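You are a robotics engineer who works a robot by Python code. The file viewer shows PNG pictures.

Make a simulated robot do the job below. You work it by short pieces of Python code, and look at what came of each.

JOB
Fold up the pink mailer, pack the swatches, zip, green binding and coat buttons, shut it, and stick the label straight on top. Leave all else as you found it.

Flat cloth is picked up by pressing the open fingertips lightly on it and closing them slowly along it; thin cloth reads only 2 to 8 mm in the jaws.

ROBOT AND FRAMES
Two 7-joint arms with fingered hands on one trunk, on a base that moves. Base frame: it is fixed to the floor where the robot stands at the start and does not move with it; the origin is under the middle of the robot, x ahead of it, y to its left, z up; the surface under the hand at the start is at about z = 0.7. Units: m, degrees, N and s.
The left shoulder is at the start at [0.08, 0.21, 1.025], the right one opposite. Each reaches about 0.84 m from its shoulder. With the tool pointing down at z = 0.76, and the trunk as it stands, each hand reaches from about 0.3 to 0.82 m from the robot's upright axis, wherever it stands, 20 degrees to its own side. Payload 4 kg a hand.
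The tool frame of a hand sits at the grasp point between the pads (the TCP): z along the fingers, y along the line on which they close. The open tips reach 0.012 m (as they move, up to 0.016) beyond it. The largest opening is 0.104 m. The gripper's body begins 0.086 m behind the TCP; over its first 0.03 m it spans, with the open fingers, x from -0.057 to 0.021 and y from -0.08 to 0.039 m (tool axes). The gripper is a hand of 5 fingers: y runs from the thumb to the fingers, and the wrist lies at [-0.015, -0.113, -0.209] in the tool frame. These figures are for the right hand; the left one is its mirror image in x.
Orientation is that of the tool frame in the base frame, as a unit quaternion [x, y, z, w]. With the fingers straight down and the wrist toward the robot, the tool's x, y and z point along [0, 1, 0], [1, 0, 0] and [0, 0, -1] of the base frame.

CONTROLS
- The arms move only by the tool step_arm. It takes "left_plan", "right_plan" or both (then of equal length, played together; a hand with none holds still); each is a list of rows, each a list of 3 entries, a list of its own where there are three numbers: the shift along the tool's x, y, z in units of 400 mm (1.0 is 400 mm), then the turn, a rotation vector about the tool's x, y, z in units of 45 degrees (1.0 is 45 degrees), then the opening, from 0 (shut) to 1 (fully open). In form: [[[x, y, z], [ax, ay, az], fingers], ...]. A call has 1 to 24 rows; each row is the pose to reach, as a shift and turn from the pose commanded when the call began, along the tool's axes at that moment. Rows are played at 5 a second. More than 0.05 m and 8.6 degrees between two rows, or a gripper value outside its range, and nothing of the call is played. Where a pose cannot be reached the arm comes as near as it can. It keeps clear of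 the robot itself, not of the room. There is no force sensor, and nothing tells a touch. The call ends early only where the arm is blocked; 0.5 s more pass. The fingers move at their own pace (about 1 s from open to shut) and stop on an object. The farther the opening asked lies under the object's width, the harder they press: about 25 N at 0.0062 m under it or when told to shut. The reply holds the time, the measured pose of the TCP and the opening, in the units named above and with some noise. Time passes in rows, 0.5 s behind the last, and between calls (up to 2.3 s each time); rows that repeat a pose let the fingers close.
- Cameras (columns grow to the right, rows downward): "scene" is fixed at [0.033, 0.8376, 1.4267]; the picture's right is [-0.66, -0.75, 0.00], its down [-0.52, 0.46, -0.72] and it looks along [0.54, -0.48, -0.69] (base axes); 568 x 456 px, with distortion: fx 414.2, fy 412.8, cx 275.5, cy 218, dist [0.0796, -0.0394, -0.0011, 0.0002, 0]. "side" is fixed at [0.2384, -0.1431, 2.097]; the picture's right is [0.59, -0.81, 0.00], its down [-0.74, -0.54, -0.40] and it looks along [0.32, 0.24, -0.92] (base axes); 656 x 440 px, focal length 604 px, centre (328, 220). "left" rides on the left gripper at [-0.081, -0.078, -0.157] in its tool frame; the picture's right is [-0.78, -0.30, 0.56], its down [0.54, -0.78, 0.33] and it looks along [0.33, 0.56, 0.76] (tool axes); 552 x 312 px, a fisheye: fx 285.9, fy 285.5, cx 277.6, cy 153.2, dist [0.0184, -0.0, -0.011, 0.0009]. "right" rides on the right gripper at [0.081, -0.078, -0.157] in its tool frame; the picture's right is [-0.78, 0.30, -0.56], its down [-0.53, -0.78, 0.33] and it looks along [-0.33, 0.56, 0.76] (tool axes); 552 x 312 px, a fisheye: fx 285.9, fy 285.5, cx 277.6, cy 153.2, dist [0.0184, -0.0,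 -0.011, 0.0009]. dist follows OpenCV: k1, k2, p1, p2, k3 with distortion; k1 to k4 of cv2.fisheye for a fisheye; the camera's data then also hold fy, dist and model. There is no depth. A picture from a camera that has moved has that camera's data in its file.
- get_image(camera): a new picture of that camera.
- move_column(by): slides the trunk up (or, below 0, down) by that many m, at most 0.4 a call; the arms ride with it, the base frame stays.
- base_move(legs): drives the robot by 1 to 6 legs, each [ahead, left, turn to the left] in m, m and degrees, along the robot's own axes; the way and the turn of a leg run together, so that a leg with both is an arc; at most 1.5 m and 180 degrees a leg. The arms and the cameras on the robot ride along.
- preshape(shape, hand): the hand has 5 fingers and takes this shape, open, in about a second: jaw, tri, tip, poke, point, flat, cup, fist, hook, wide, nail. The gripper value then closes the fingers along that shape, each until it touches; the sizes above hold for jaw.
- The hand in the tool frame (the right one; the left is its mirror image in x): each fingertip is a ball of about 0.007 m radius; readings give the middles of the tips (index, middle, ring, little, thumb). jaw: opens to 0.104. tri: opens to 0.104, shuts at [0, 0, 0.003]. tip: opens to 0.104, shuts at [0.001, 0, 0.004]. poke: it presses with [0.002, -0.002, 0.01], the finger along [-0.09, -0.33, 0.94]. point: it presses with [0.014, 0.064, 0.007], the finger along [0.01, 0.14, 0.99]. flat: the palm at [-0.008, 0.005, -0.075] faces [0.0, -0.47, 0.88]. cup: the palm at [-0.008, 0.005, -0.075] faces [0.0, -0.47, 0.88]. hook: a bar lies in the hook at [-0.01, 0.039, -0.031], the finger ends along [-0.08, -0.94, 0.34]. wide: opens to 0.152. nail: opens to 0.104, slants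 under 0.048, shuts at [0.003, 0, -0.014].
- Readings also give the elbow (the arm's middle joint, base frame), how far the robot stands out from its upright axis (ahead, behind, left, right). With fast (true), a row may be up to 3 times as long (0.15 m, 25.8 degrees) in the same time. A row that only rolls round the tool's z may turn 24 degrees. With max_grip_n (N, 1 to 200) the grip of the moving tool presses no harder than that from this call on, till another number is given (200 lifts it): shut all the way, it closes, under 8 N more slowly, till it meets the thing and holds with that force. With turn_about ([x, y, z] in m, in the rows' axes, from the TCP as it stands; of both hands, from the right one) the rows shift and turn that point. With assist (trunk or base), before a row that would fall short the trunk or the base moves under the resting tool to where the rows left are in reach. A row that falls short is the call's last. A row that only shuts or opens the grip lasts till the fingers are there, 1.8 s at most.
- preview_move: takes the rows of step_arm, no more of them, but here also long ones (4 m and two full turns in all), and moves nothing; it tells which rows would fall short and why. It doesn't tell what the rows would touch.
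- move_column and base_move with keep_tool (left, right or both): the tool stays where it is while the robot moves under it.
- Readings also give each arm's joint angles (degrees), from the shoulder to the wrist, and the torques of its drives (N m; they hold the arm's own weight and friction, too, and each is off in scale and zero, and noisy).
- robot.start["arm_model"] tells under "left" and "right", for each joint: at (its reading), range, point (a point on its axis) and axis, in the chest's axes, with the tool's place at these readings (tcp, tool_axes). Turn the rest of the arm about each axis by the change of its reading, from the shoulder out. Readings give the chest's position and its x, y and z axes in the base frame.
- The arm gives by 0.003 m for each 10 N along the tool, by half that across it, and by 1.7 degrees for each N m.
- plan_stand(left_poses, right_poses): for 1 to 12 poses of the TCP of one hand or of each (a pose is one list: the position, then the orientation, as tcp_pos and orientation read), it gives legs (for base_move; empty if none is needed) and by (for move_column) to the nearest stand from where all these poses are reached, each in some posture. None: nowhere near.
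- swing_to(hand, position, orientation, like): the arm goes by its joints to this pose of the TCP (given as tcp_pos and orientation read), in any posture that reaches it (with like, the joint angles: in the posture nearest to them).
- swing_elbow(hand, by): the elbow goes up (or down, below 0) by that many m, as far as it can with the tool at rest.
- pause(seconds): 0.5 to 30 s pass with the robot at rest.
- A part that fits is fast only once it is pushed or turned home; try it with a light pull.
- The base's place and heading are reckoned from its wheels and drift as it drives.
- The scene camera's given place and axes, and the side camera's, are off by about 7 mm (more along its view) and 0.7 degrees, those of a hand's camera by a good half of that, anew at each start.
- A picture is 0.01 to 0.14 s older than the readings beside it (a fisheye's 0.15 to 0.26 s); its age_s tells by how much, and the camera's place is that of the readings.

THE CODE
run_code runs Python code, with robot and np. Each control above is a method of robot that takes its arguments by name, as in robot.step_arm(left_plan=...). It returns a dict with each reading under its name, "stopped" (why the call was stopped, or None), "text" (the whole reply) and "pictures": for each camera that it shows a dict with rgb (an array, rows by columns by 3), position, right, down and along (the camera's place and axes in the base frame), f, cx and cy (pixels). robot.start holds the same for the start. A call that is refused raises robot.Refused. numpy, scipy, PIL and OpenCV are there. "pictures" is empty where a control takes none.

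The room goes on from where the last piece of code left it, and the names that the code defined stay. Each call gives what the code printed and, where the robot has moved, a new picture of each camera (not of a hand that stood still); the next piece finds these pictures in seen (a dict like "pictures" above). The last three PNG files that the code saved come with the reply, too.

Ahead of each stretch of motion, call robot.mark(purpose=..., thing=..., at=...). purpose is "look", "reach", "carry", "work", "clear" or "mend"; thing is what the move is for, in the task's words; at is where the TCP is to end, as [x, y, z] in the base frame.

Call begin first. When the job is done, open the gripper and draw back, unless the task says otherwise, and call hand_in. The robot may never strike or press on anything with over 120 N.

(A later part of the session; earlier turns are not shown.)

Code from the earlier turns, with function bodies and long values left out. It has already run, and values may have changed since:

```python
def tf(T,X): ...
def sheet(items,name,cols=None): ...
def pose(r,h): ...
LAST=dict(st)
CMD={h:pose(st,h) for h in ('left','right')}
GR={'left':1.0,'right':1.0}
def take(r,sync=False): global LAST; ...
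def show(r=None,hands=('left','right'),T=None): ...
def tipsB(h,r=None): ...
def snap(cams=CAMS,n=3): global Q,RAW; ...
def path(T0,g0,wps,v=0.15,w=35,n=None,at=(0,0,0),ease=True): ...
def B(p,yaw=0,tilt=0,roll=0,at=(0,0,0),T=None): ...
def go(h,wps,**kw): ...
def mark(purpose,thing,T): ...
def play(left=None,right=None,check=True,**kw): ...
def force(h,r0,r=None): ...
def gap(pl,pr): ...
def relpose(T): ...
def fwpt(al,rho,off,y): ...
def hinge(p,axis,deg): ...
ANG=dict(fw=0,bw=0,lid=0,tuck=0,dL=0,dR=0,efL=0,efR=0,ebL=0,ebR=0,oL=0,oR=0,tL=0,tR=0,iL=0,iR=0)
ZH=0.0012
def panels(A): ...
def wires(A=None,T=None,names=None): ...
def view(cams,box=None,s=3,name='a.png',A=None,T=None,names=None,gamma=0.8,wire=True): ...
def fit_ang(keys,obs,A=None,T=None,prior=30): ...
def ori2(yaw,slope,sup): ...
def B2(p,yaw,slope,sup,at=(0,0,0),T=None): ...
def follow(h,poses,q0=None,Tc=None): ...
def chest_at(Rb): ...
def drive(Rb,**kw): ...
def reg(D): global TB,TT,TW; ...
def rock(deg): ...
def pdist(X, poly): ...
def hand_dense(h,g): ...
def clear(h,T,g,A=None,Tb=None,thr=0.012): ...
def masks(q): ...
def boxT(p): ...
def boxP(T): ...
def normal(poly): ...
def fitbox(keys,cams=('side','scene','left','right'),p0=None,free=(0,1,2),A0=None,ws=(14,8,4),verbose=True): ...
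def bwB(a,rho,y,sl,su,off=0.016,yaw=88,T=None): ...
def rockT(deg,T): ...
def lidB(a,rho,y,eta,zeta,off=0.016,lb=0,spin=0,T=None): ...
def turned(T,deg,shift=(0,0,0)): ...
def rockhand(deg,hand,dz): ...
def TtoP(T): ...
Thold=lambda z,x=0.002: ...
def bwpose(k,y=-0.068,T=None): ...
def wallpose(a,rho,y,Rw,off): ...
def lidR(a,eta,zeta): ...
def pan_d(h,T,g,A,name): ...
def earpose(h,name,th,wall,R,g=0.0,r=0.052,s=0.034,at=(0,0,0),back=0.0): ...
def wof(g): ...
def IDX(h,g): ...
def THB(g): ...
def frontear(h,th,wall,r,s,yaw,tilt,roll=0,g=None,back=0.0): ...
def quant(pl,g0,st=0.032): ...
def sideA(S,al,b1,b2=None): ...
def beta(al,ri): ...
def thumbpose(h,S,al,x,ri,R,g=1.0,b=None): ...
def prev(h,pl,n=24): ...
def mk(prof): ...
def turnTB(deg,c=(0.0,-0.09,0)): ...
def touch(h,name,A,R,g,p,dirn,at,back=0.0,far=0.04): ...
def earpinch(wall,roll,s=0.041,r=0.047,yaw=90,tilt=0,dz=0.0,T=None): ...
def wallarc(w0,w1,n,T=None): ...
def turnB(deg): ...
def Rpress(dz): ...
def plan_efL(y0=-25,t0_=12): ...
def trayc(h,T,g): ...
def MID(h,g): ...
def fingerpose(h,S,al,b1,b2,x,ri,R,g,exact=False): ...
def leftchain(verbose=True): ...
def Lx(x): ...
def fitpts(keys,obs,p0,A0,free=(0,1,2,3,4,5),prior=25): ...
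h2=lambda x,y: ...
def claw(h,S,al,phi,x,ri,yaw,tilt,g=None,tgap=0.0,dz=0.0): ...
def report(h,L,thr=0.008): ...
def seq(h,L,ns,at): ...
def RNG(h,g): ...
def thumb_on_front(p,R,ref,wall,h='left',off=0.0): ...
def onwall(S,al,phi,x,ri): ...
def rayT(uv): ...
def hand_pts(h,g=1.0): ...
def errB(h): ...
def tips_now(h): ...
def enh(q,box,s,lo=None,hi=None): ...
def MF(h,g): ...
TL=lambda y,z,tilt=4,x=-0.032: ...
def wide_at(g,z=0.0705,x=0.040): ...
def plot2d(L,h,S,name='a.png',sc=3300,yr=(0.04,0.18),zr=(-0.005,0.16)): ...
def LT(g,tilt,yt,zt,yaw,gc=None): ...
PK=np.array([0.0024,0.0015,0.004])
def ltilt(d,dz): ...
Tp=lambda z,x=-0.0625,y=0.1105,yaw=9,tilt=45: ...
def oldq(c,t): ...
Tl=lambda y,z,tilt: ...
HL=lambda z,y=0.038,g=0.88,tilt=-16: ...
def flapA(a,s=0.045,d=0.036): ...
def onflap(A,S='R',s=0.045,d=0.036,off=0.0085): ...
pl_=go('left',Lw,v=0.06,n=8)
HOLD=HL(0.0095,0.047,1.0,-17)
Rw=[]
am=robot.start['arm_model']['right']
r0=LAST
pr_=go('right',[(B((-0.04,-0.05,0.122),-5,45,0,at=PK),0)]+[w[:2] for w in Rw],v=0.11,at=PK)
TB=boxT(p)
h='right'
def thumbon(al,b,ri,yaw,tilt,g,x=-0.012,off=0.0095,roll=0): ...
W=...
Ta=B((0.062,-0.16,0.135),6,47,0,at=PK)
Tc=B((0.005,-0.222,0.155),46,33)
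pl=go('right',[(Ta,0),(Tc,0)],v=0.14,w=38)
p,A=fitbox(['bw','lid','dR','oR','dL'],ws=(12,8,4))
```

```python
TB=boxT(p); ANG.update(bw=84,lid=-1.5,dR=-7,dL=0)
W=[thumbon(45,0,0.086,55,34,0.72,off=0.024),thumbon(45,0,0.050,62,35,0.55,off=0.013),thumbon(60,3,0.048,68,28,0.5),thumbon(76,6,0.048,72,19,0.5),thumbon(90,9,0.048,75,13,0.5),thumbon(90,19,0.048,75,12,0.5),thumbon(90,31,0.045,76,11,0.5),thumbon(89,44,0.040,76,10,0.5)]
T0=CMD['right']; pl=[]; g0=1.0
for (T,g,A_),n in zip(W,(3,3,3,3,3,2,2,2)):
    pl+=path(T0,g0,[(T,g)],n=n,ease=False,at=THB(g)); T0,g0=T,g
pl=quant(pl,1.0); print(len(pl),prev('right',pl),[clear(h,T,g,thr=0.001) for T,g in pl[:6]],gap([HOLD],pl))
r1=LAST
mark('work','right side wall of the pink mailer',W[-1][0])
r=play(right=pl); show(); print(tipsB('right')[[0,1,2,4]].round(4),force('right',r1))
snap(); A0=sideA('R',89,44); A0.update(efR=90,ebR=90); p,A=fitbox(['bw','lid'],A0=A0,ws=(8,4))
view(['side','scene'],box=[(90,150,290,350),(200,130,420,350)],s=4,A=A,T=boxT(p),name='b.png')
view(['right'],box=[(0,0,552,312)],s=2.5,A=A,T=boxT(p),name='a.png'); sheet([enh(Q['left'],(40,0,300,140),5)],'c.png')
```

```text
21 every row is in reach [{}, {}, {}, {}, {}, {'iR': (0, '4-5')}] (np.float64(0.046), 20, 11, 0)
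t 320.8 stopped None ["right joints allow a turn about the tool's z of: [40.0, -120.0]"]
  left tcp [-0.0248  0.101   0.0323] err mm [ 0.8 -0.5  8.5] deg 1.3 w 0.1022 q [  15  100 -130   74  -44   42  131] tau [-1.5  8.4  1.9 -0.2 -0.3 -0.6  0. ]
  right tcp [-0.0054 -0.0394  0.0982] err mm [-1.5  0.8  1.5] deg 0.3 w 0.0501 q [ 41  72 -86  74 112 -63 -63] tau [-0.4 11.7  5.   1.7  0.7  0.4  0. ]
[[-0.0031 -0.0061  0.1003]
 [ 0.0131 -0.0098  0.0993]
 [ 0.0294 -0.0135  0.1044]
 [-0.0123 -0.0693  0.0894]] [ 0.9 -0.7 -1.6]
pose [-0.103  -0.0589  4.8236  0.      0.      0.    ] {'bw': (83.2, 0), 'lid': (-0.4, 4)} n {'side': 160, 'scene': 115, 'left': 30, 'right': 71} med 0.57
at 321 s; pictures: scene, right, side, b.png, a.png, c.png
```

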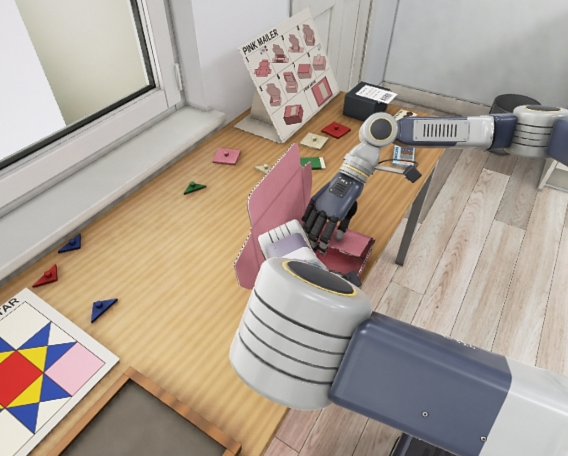

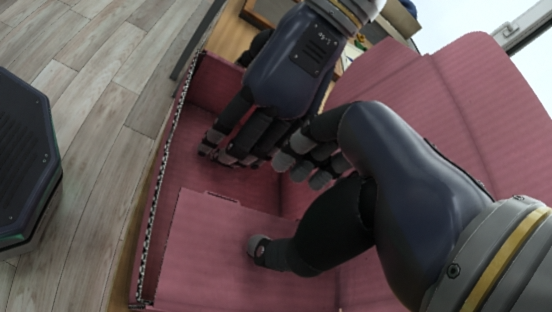

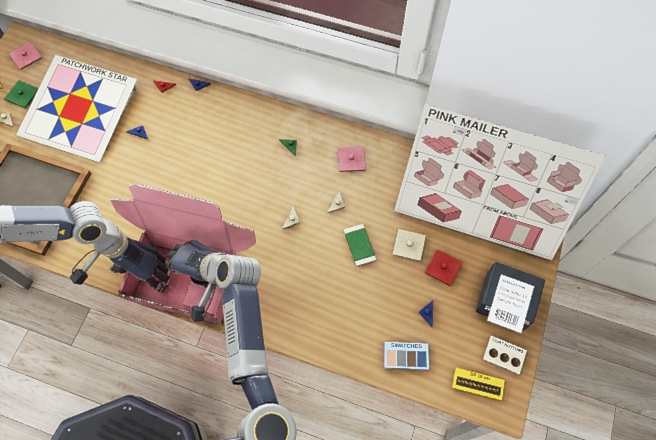

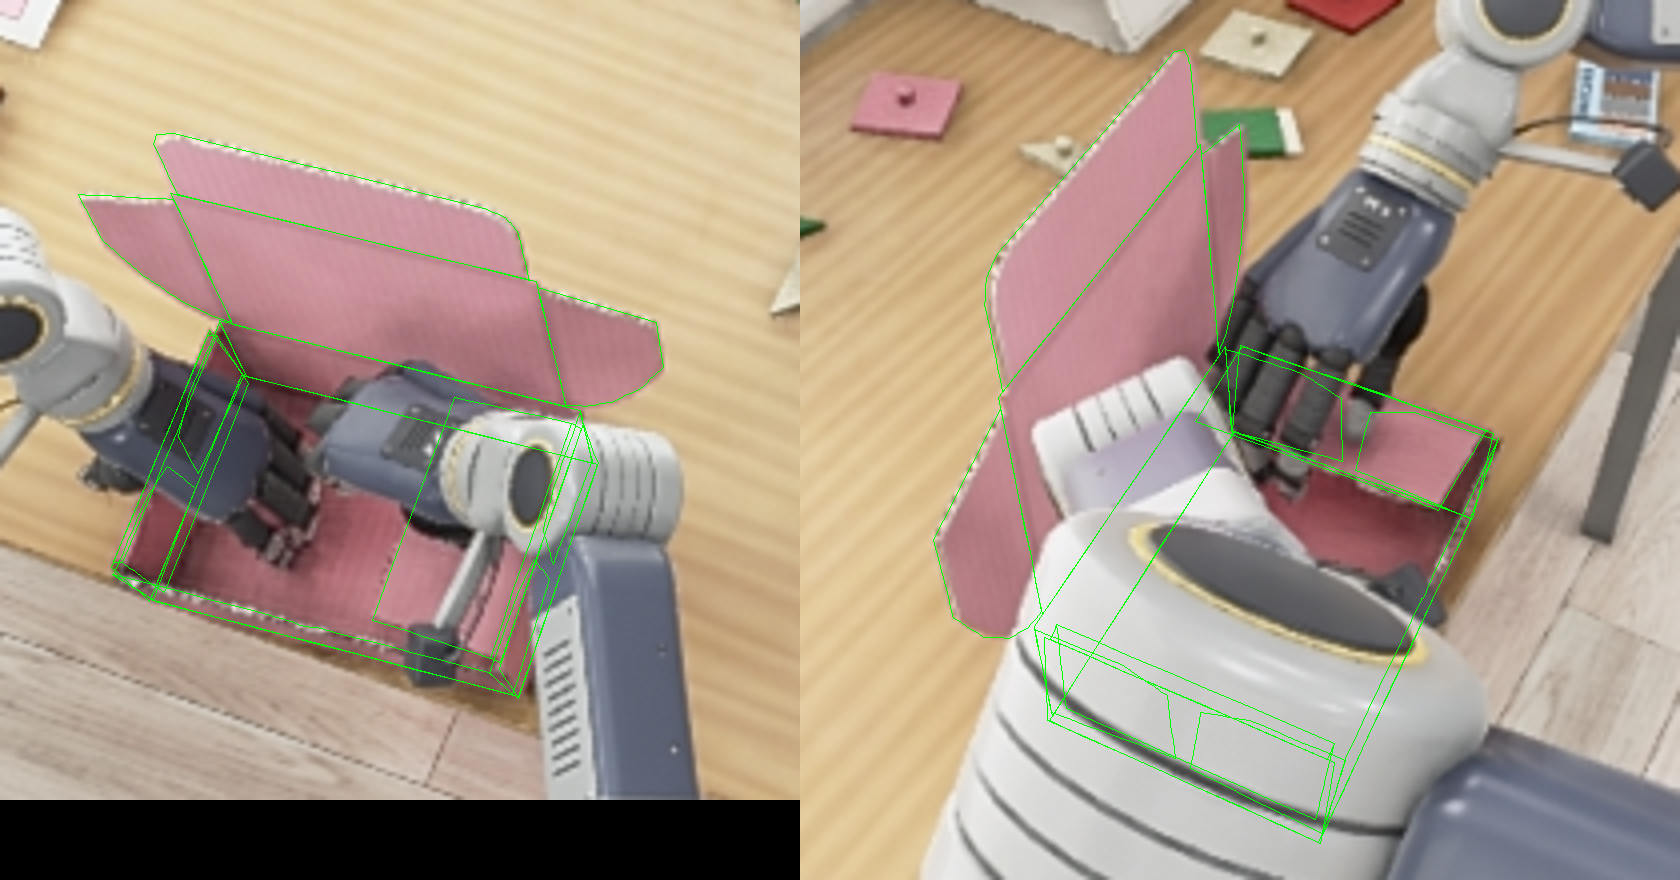

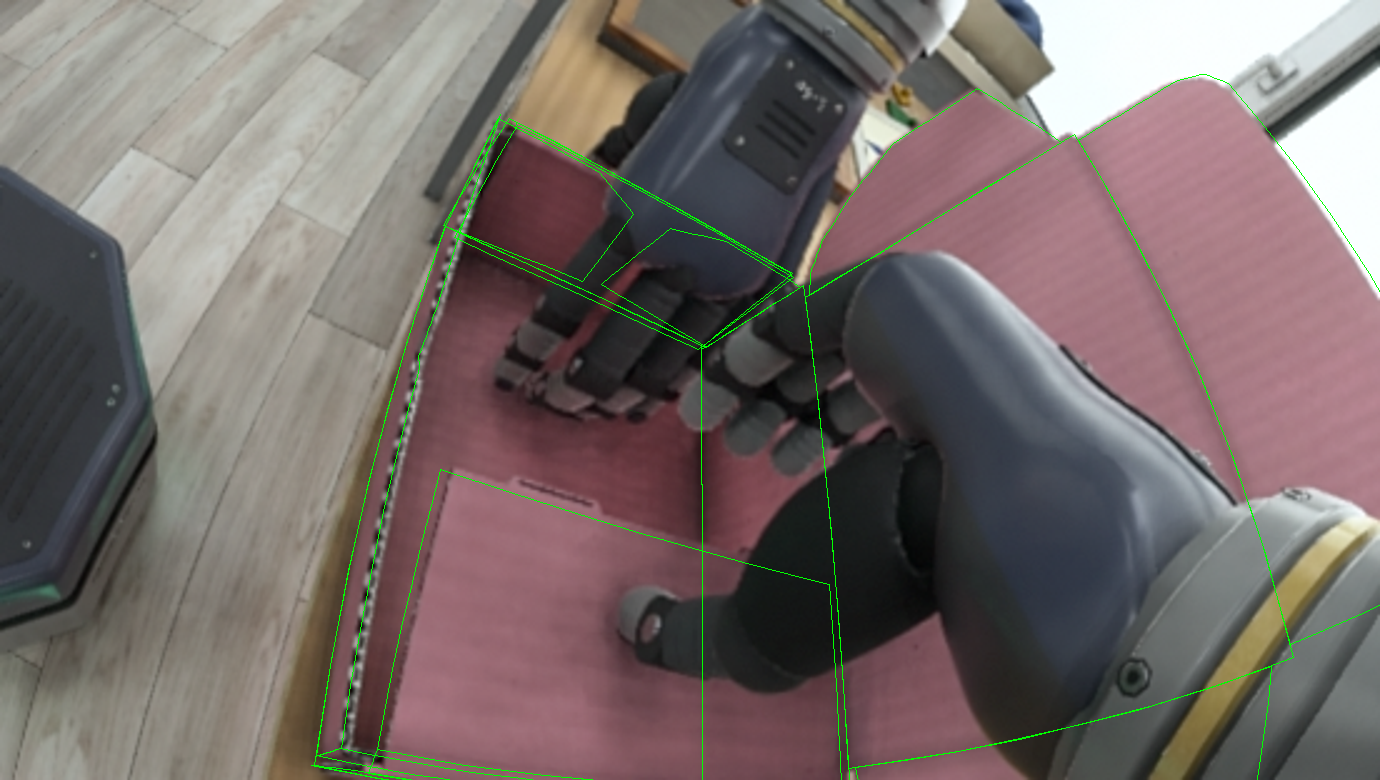

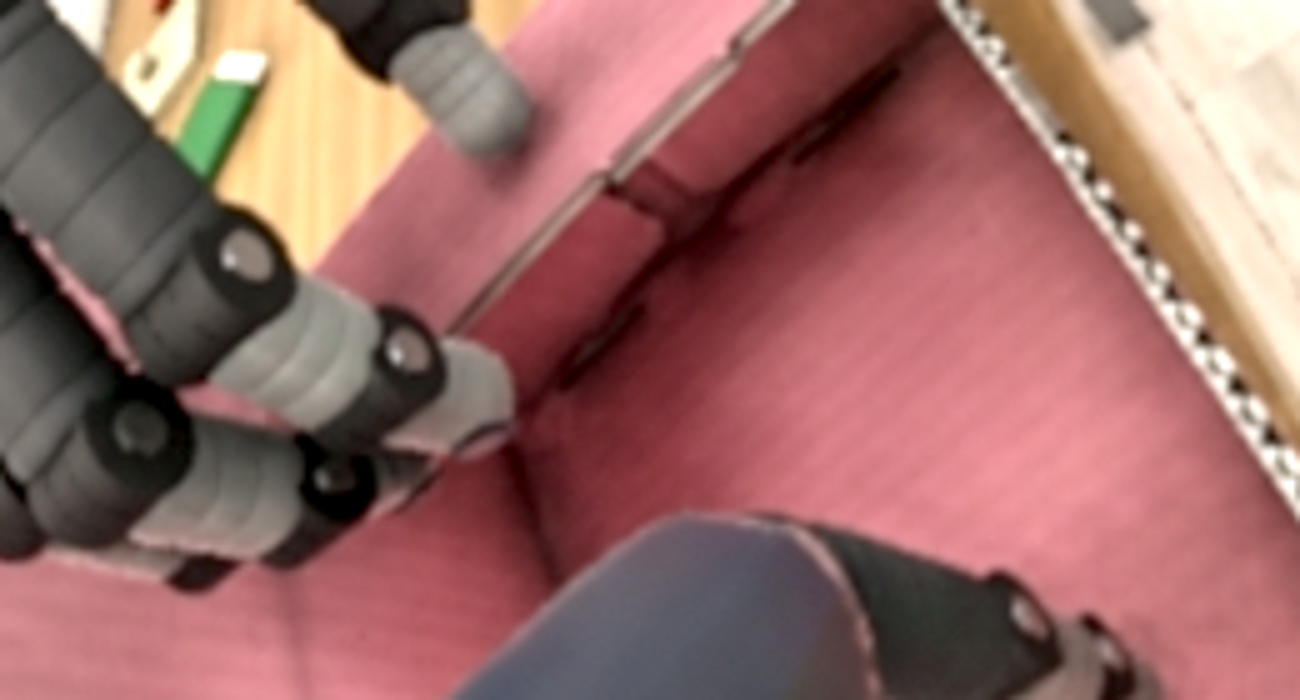

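```python
TB=boxT(p); ANG.update(bw=83.5,lid=-0.5,efR=90,ebR=90)
A90=sideA('R',89,45)
K=[(B((-0.012,-0.076,0.0875),78,7,at=THB(0.3)),0.3,A90),claw(h,'R',89,92,-0.003,0.062,80,0,0.16),claw(h,'R',88,98,-0.002,0.060,84,-10,0.36),claw(h,'R',88,105,-0.003,0.058,88,-9,0.6),
   claw(h,'R',88,118,-0.003,0.057,90,-3,tgap=0.003),claw(h,'R',89,130,-0.003,0.056,90,-1,tgap=0.001),claw(h,'R',90,143,-0.003,0.055,90,0)]
for T,g,A_ in K:
    Tb=np.linalg.inv(TB)@T; print('g %.2f'%g,tf(Tb,THB(g)).round(3),tf(Tb,MID(h,g)).round(3),clear(h,T,g,A_,thr=0.006))
pk=quant(seq(h,K,[2,2,2,2,2,2,3],lambda g:(0,0,0.003)),GR[h]); print(prev(h,pk))
mark('work','right inner wall of the pink mailer',B((-0.005,-0.113,0.024)))
r=play(right=pk); show(); print(tipsB('right')[[0,1,2,4]].round(4),force('right',r1))
snap(); A0=K[-1][2]; p,A=fitbox(['bw','lid'],A0=A0,ws=(8,4))
view(['right'],box=[(130,130,400,312)],s=5,A=A,T=boxT(p),name='a.png'); view(['left'],box=[(40,0,300,140)],s=5,A=A,T=boxT(p),name='c.png')
```

```text
g 0.30 [-0.012 -0.076  0.088] [ 0.001 -0.032  0.092] {'iR': (0, '4')}
g 0.16 [-0.011 -0.08   0.086] [-0.003 -0.049  0.084] {'iR': (-1, '1')}
g 0.36 [-0.01  -0.103  0.09 ] [-0.002 -0.052  0.079] {'iR': (-1, '1')}
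g 0.60 [-0.009 -0.13   0.085] [-0.003 -0.054  0.072] {'iR': (-1, '1')}
g 0.57 [-0.006 -0.131  0.064] [-0.003 -0.057  0.058] {'oR': (3, '4'), 'tR': (3, '4-5'), 'iR': (0, '1')}
g 0.49 [-0.006 -0.127  0.049] [-0.003 -0.061  0.046] {'efR': (5, '4'), 'oR': (1, '4'), 'tR': (2, '4-5'), 'iR': (0, '1')}
g 0.40 [-0.006 -0.125  0.037] [-0.003 -0.069  0.035] {'efR': (3, '4'), 'oR': (0, '4'), 'tR': (1, '5-6'), 'iR': (0, '1')}
every row is in reach
t 324.3 stopped None ["right joints allow a turn about the tool's z of: [240.0, -90.0]"]
  left tcp [-0.023   0.1008  0.0322] err mm [ 1.  -0.8  8.4] deg 1.2 w 0.1016 q [  14  100 -130   74  -44   42  132] tau [-1.7  9.6  2.  -0.1 -0.2 -0.5  0.1]
  right tcp [-0.0049 -0.0971  0.0403] err mm [ 1.1 -0.6  1.6] deg 0.6 w 0.0473 q [ 36  73 -89  60 111 -74 -82] tau [-1.8 11.8  4.6  1.4  1.   0.2 -0. ]
[[-0.0107 -0.0703  0.0369]
 [ 0.006  -0.0676  0.0372]
 [ 0.0215 -0.0691  0.0399]
 [-0.005  -0.129   0.0375]] [-0.2  0.2 -1.4]
pose [-0.1031 -0.0589  4.8753  0.      0.      0.    ] {'bw': (84.0, 6), 'lid': (-0.5, 8)} n {'side': 157, 'scene': 130, 'left': 23, 'right': 90} med 0.6
at 325 s; pictures: scene, right, side, a.png, c.png
```

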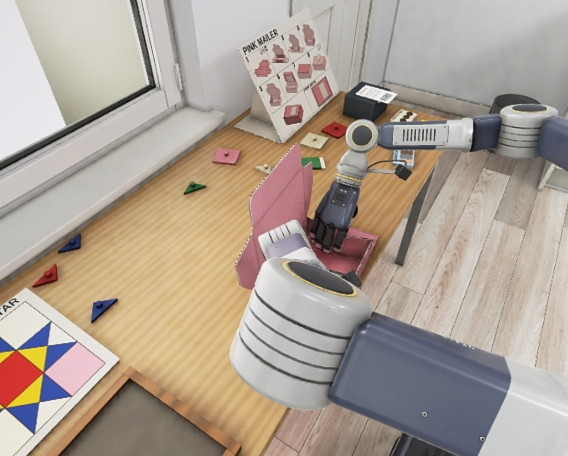

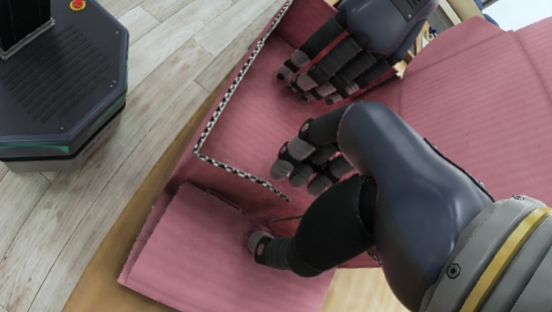

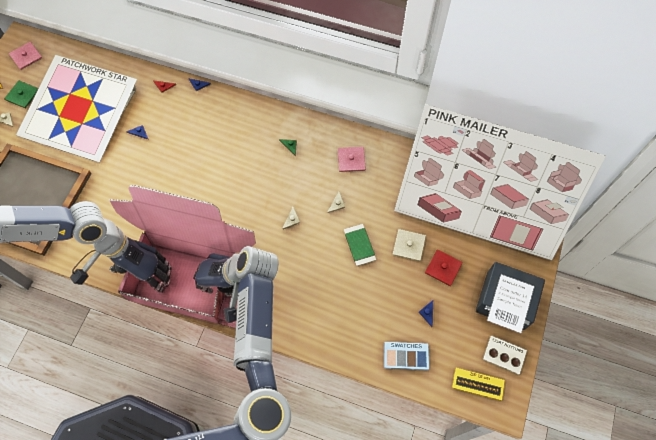

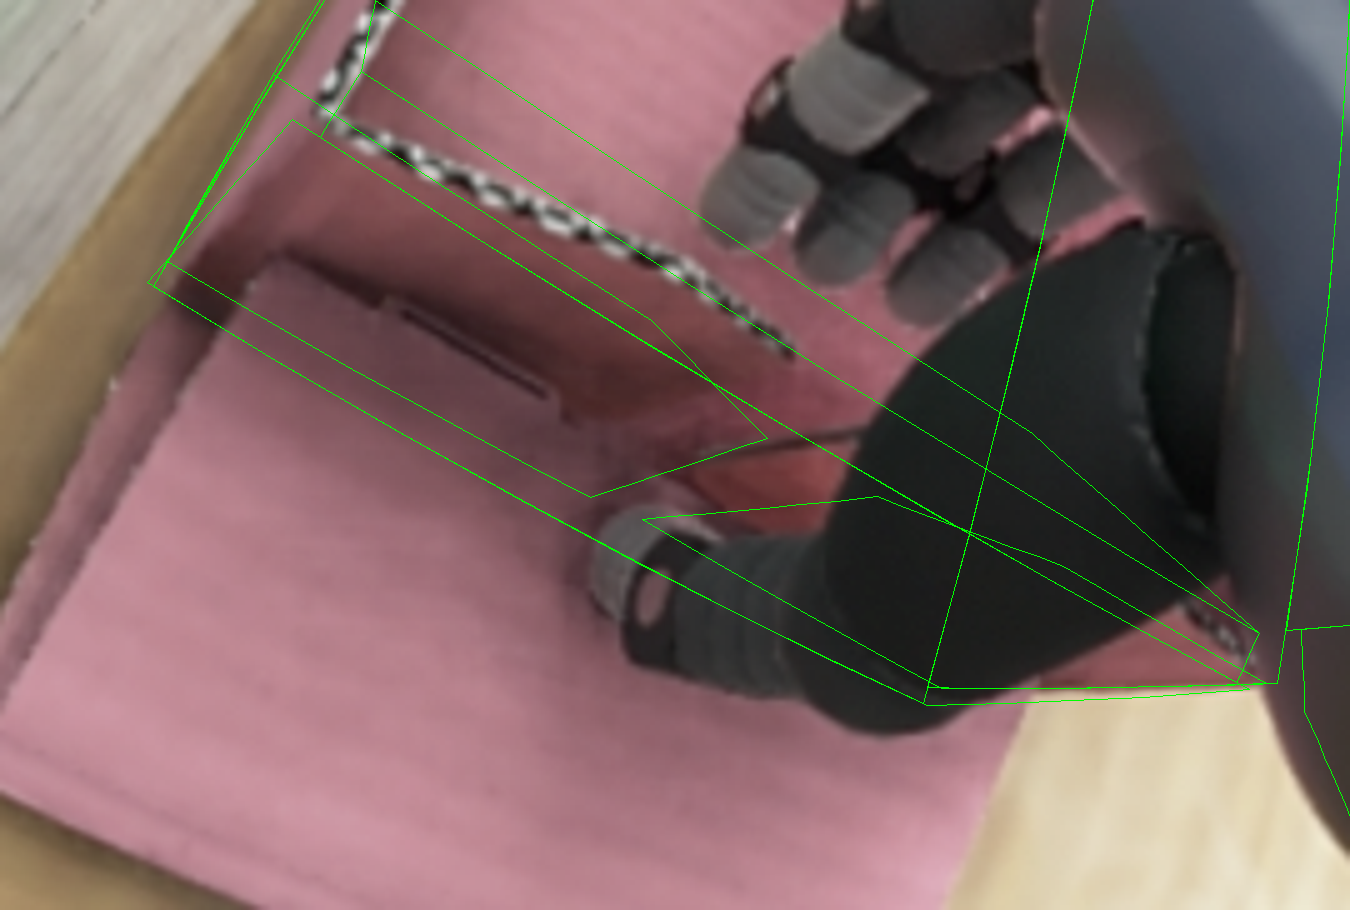

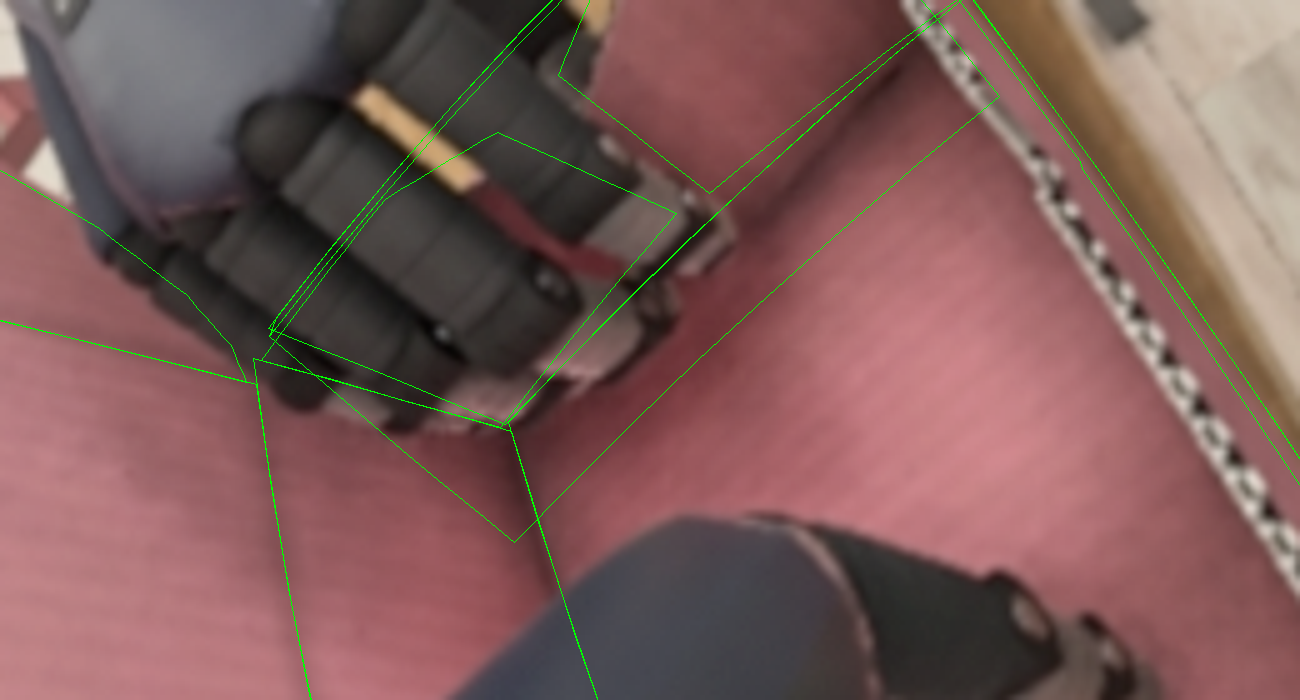

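```python
snap(n=5)
A0=dict(ANG,oR=15,tR=78,iR=78,efR=100,ebR=100)
obs=[('right','iR',1,None,(130+268/5-.5,130+255/5-.5)),('right','iR',0,None,(117.5,282.5)),('right','iR',0,3,(160,305)),('right','iR',2,3,(322,305)),('right','iR',2,3,(334,275)),('right','iR',1,2,(243,213)),
     ('right','efR',3,None,(130+680/5,130+268/5)),('right','efR',2,None,(130+795/5,130+355/5)),('right','oR',0,1,(135,243)),('right','oR',0,1,(152,206))]
p2,A2=fitpts(['oR','tR','iR','efR'],obs,p,A0,free=())
view(['right'],box=[(90,120,400,312)],s=4.5,A=A2,T=boxT(p2),name='a.png')
view(['side','scene'],box=[(170,230,290,350),(300,200,400,300)],s=7,A=A2,T=boxT(p2),name='b.png')
plot2d([(pose(LAST,h),0.45,A2)],h,'R','c.png',yr=(0.04,0.22))
```

```text
[-0.1031 -0.0589  4.8753  0.      0.      0.    ] {'oR': 13.8, 'tR': 62.2, 'iR': 96.6, 'efR': 98.6} [-4.8 -0.2  1.1 -0.7  2.6  2.8  0.6 -5.  -2.6 -1.5 -2.   0.4 -4.9 -3.2]
at 325 s; pictures: a.png, b.png, c.png
```

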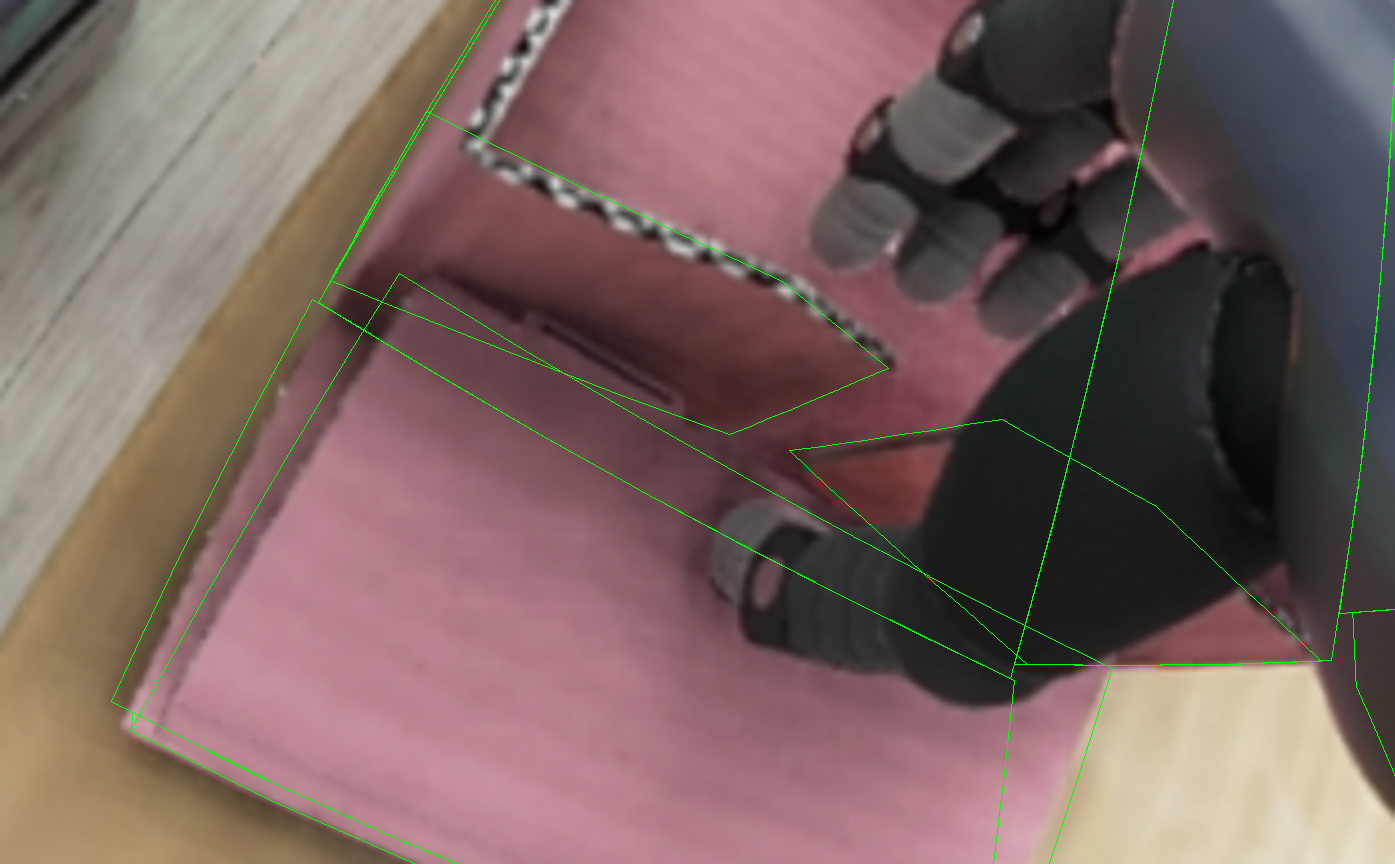

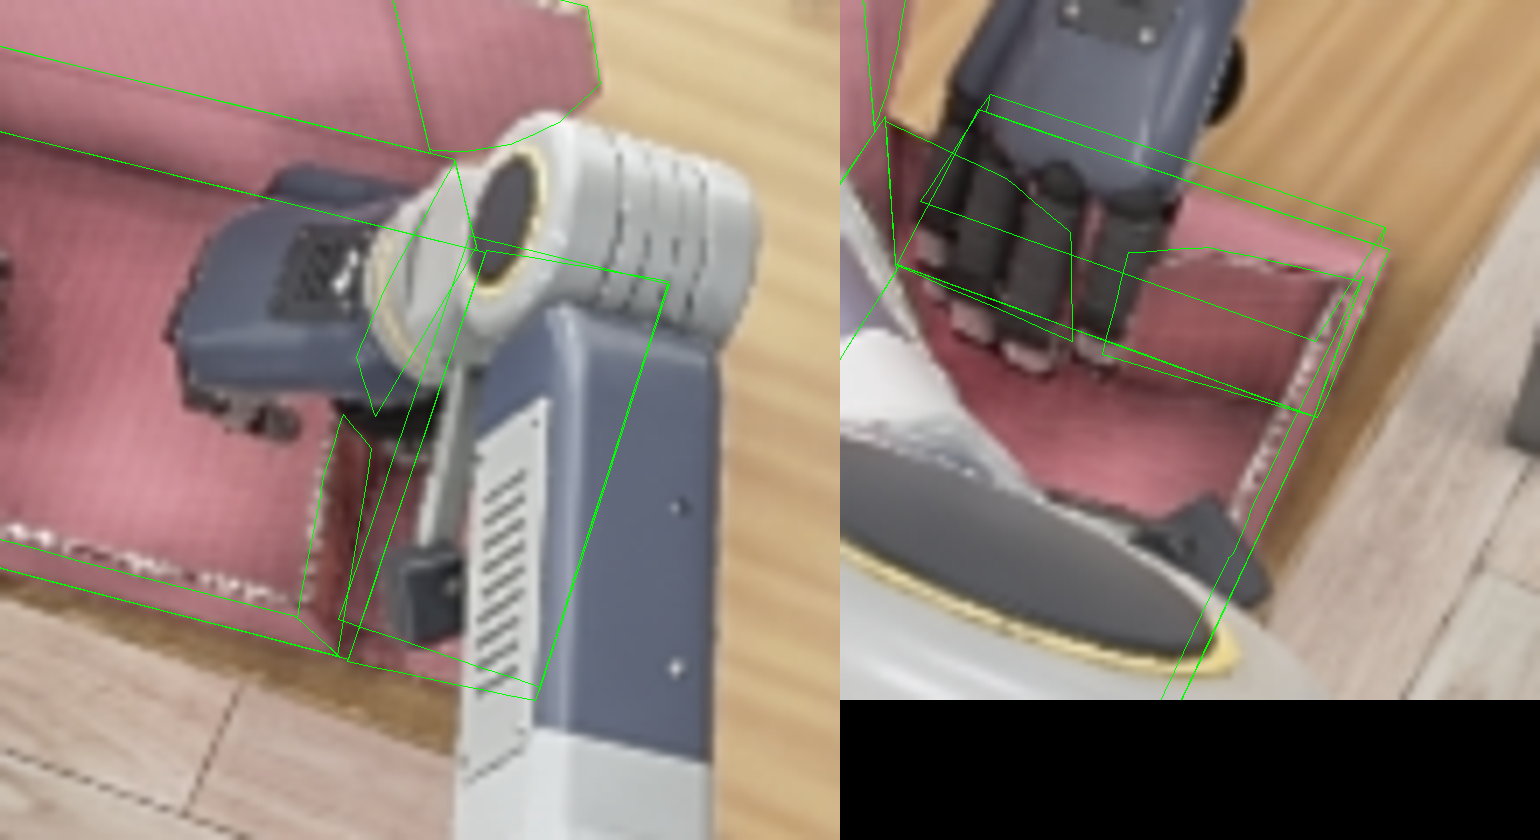

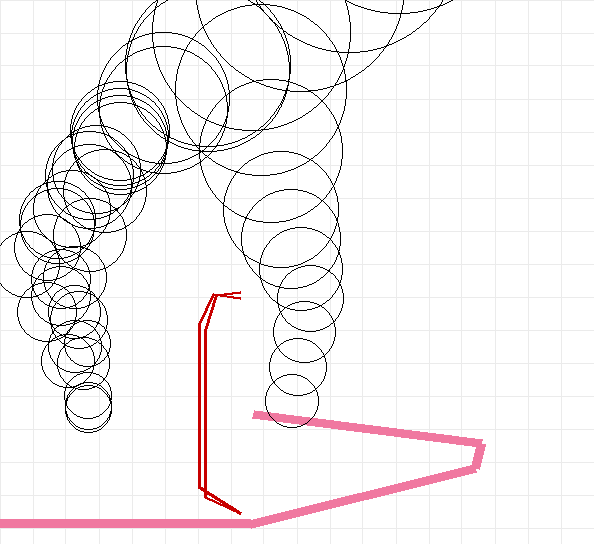

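```python
TT_=lambda y,z,tilt,g,yaw=84,x=-0.010: (B((x,y,z),yaw,tilt,at=THB(g)),g)
Rl=[TT_(-0.134,0.058,8,0.5,88,-0.006),TT_(-0.152,0.088,20,0.65,84,-0.008),TT_(-0.180,0.103,32,0.85,80),TT_(-0.207,0.085,42,1.0,78)]
AA=[sideA('R',20,60,75),sideA('R',27,45,55),sideA('R',33,30,38),sideA('R',33,30,38)]
for (T,g),A_ in zip(Rl,AA): print(tf(np.linalg.inv(TB)@T,MID(h,g)).round(3),clear(h,T,g,dict(A_,efR=95,ebR=95),thr=0.012))
pl=quant(seq(h,Rl,[2,3,3,3],THB),GR[h]); print(prev(h,pl))
mark('mend','right side wall of the pink mailer',Rl[-1][0])
r=play(right=pl); show()
snap(); p,A=fitbox(['oR','tR','iR'],A0=dict(AA[-1],efR=90,ebR=90),ws=(20,12,8,4))
view(['side','scene'],box=[(150,200,310,350),(260,150,420,320)],s=5,A=A,T=boxT(p),name='b.png')
view(['right'],box=[(0,0,552,312)],s=2.5,A=A,T=boxT(p),name='a.png'); view(['left'],box=[(0,0,300,140)],s=5,A=A,T=boxT(p),name='c.png')
```

```text
[-0.001 -0.068  0.066] {'iR': (-8, '4')}
[ 0.003 -0.075  0.115] {'iR': (-4, '4')}
[ 0.008 -0.093  0.157] {'iR': (3, '4')}
[ 0.012 -0.12   0.164] {}
every row is in reach
t 327.3 stopped None ["right joints allow a turn about the tool's z of: [100.0, -30.0]"]
  left tcp [-0.023   0.1004  0.0325] err mm [ 1.  -1.1  8.7] deg 1.3 w 0.102 q [  15  100 -129   74  -44   42  132] tau [-1.7  9.2  1.9 -0.2 -0.3 -0.5  0. ]
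  right tcp [-0.0017 -0.1641  0.1264] err mm [-0.7  0.6 -0.3] deg 0.3 w 0.0984 q [ 47  63 -69  42 136 -92 -98] tau [ 0.2 14.3  3.8  3.   1.1 -0.1  0.1]
pose [-0.1041 -0.0598  5.1344  0.      0.      0.    ] {'oR': (23.8, 43), 'tR': (55.8, 0), 'iR': (24.4, 53)} n {'side': 175, 'scene': 143, 'left': 47, 'right': 113} med 0.68
at 327 s; pictures: scene, right, side, b.png, a.png, c.png
```

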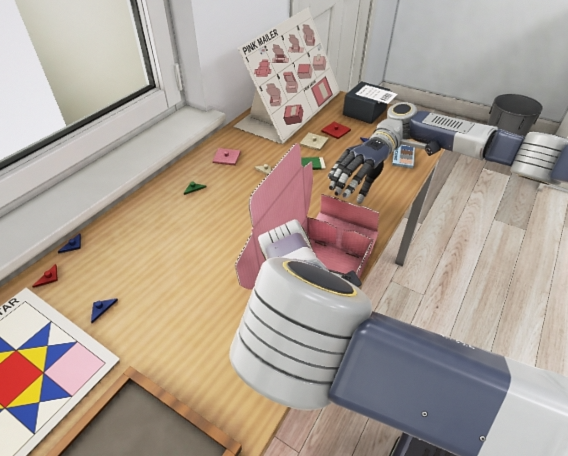

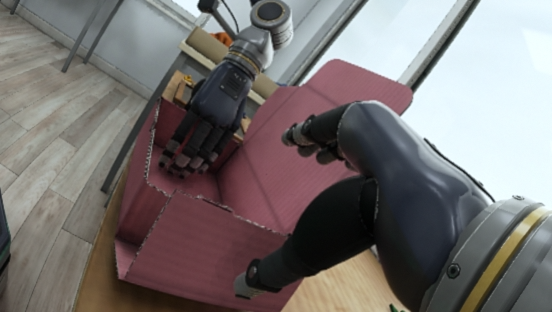

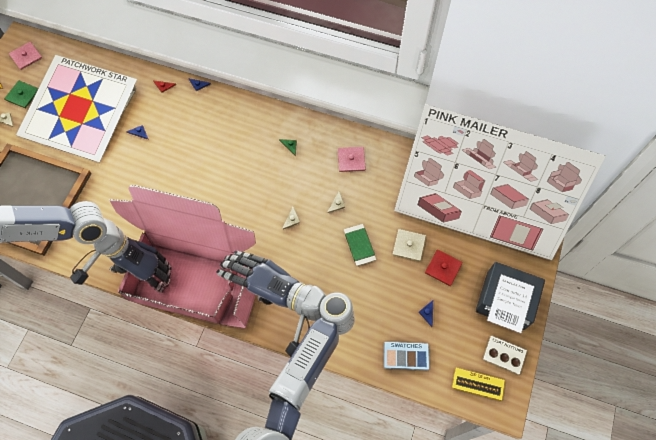

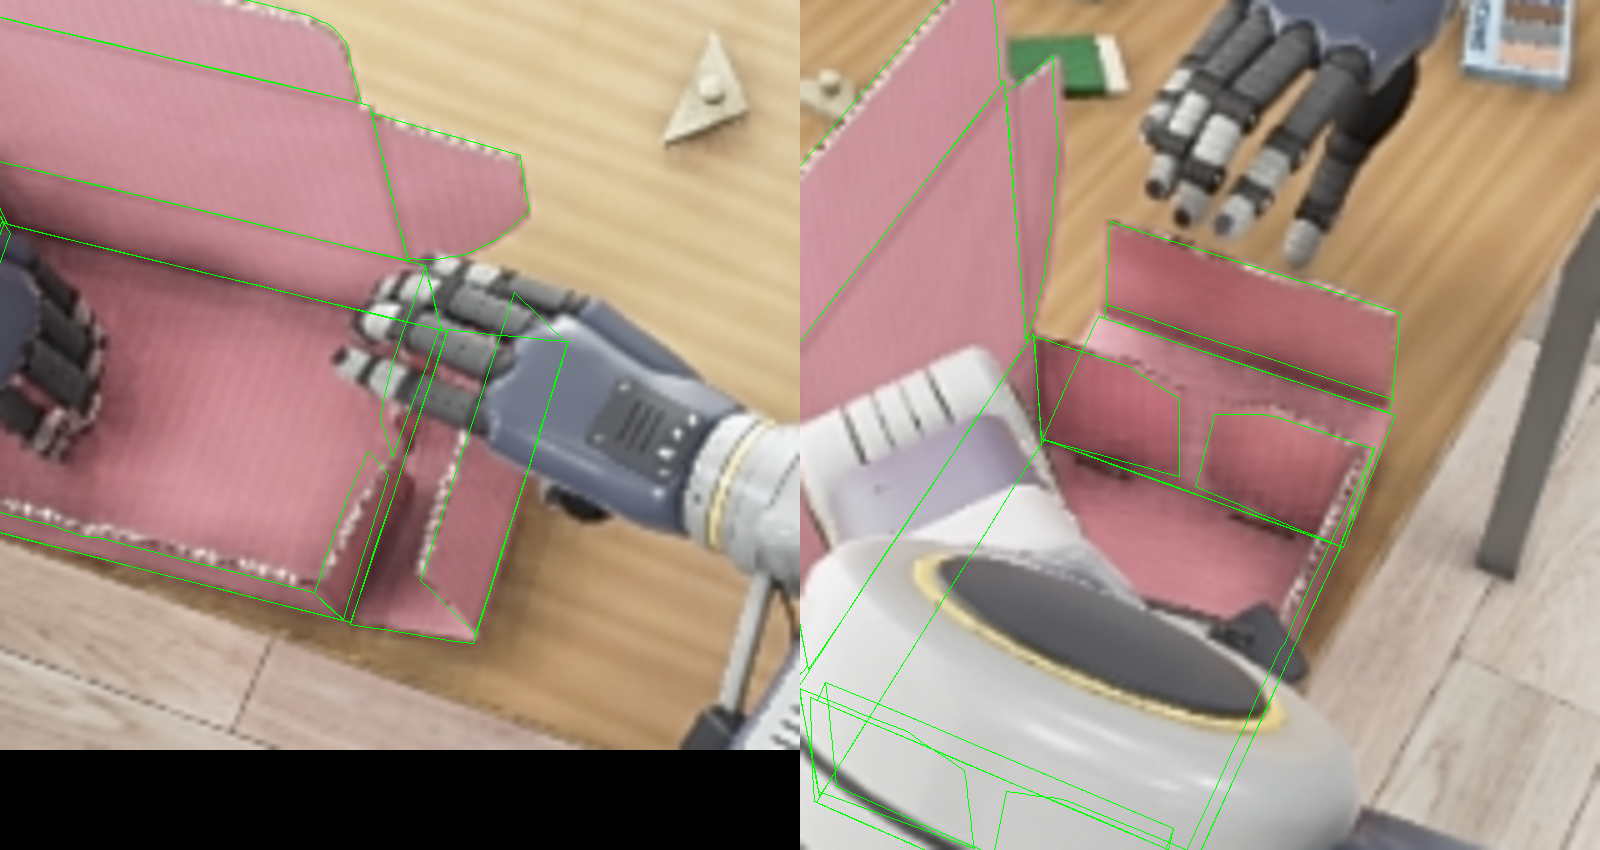

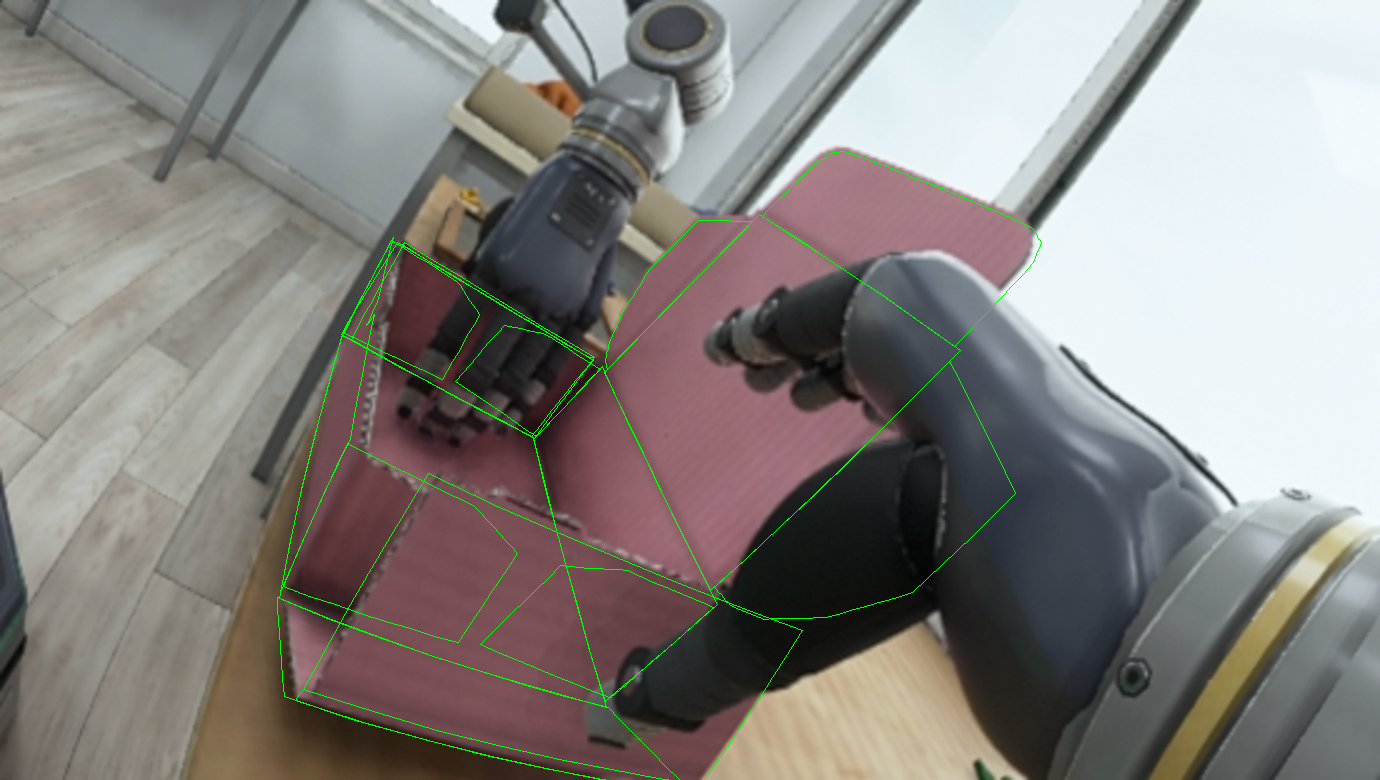

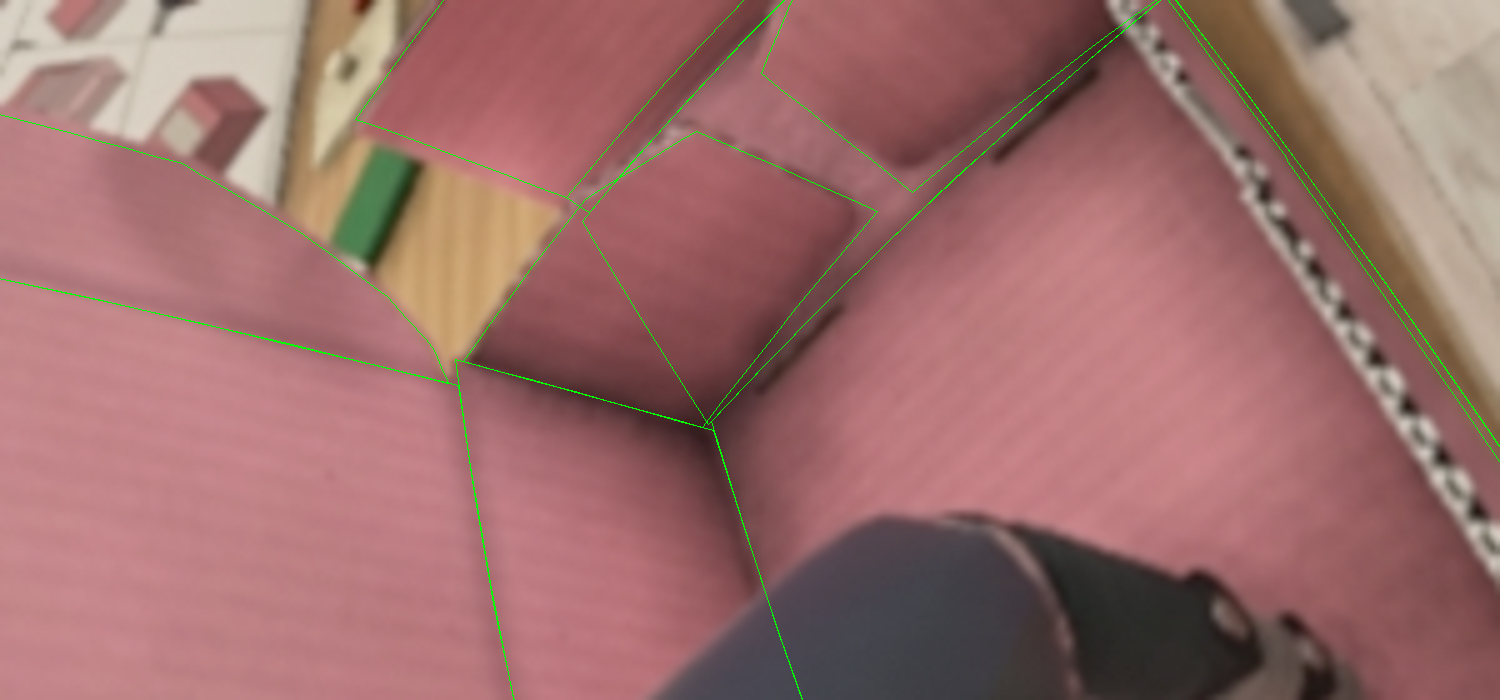

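```python
TB=boxT([-0.1034,-0.0592,4.95,0,0,0]); ANG.update(efR=86,ebR=87,fw=87)
def thumbout(al,phi,r_,tilt,g,yaw=84,x=-0.010,extra_=0.0):
    A_=sideA('R',al,phi/2); O=panels(A_)['oR'][0]; p0=tf(O,[x,-(0.1159+r_),ZH]); n=-O[:3,2]; pp,nm=hand_dense(h,g); k=[i for i,s in enumerate(nm) if s in('4','5','4-5','5-6')]
    for off in np.arange(0.009,0.03,0.0005):
        T=B(p0+n*off,yaw,tilt,at=THB(g)); X=tf(np.linalg.inv(TB)@T,pp[k,:3]); P_=panels(A_)
        if min((pdist(X,P_[s+'R'][1])-pp[k,3]-0.0015).min() for s in 'oti')>-0.0005: break
    return B(p0+n*(off+extra_),yaw,tilt,at=THB(g)),g,A_
U=[thumbout(24,80,0.062,52,1.0,78),thumbout(40,80,0.060,52,1.0,80),thumbout(55,80,0.058,50,0.93,82),thumbout(70,80,0.057,45,0.83,84),thumbout(82,80,0.056,39,0.73,86),thumbout(90,80,0.056,33,0.63,87)]
for T,g,A_ in U:
    Tb=np.linalg.inv(TB)@T; print('g %.2f'%g,tf(Tb,THB(g)).round(3),tf(Tb,MID(h,g)).round(3),clear(h,T,g,A_,thr=0.012),gap([HOLD],[(T,g)])[0])
plot2d([U[0],U[2],U[4],U[5]],h,'R','a.png',sc=2200,yr=(0.02,0.24),zr=(-0.005,0.19))
follow(h,[u[0] for u in U])
```

```text
g 1.00 [-0.01  -0.178  0.014] [ 0.008 -0.106  0.107] {'oR': (0, '4-5'), 'tR': (0, '4-5'), 'iR': (1, '4-5'), 'table': (7, '4')} 0.13
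g 1.00 [-0.01  -0.169  0.031] [ 0.006 -0.096  0.124] {'oR': (0, '4-5'), 'tR': (0, '4-5'), 'iR': (4, '4-5')} 0.13
g 0.93 [-0.01  -0.157  0.043] [ 0.003 -0.085  0.128] {'oR': (0, '4'), 'tR': (1, '4-5'), 'iR': (7, '4-5')} 0.123
g 0.83 [-0.01  -0.144  0.052] [ 0.001 -0.072  0.122] {'oR': (0, '4'), 'tR': (4, '4-5'), 'iR': (4, '1')} 0.109
g 0.73 [-0.01  -0.133  0.055] [-0.002 -0.062  0.111] {'efR': (6, '4'), 'oR': (0, '4'), 'tR': (6, '4-5'), 'iR': (5, '1')} 0.094
g 0.63 [-0.01  -0.125  0.057] [-0.003 -0.057  0.1  ] {'efR': (-2, '4'), 'ebR': (12, '4'), 'oR': (0, '4'), 'tR': (6, '4-5'), 'iR': (4, '1')} 0.084
[  37.   57.  -66.   23.  141.  -99. -112.] 0.0001 elbow [ 0.27 -0.37 -0.17]
[  38.   58.  -67.   28.  141.  -99. -109.] 0.0000 elbow [ 0.26 -0.38 -0.17]
[  38.   58.  -68.   32.  140.  -97. -107.] 0.0000 elbow [ 0.26 -0.38 -0.16]
[  39.   59.  -70.   38.  137.  -94. -104.] 0.0000 elbow [ 0.26 -0.39 -0.16]
[  39.   61.  -72.   42.  134.  -91. -101.] 0.0000 elbow [ 0.27 -0.39 -0.15]
[ 39.  63. -75.  46. 130. -87. -98.] 0.0000 elbow [ 0.27 -0.39 -0.14]
at 327 s; pictures: a.png
```

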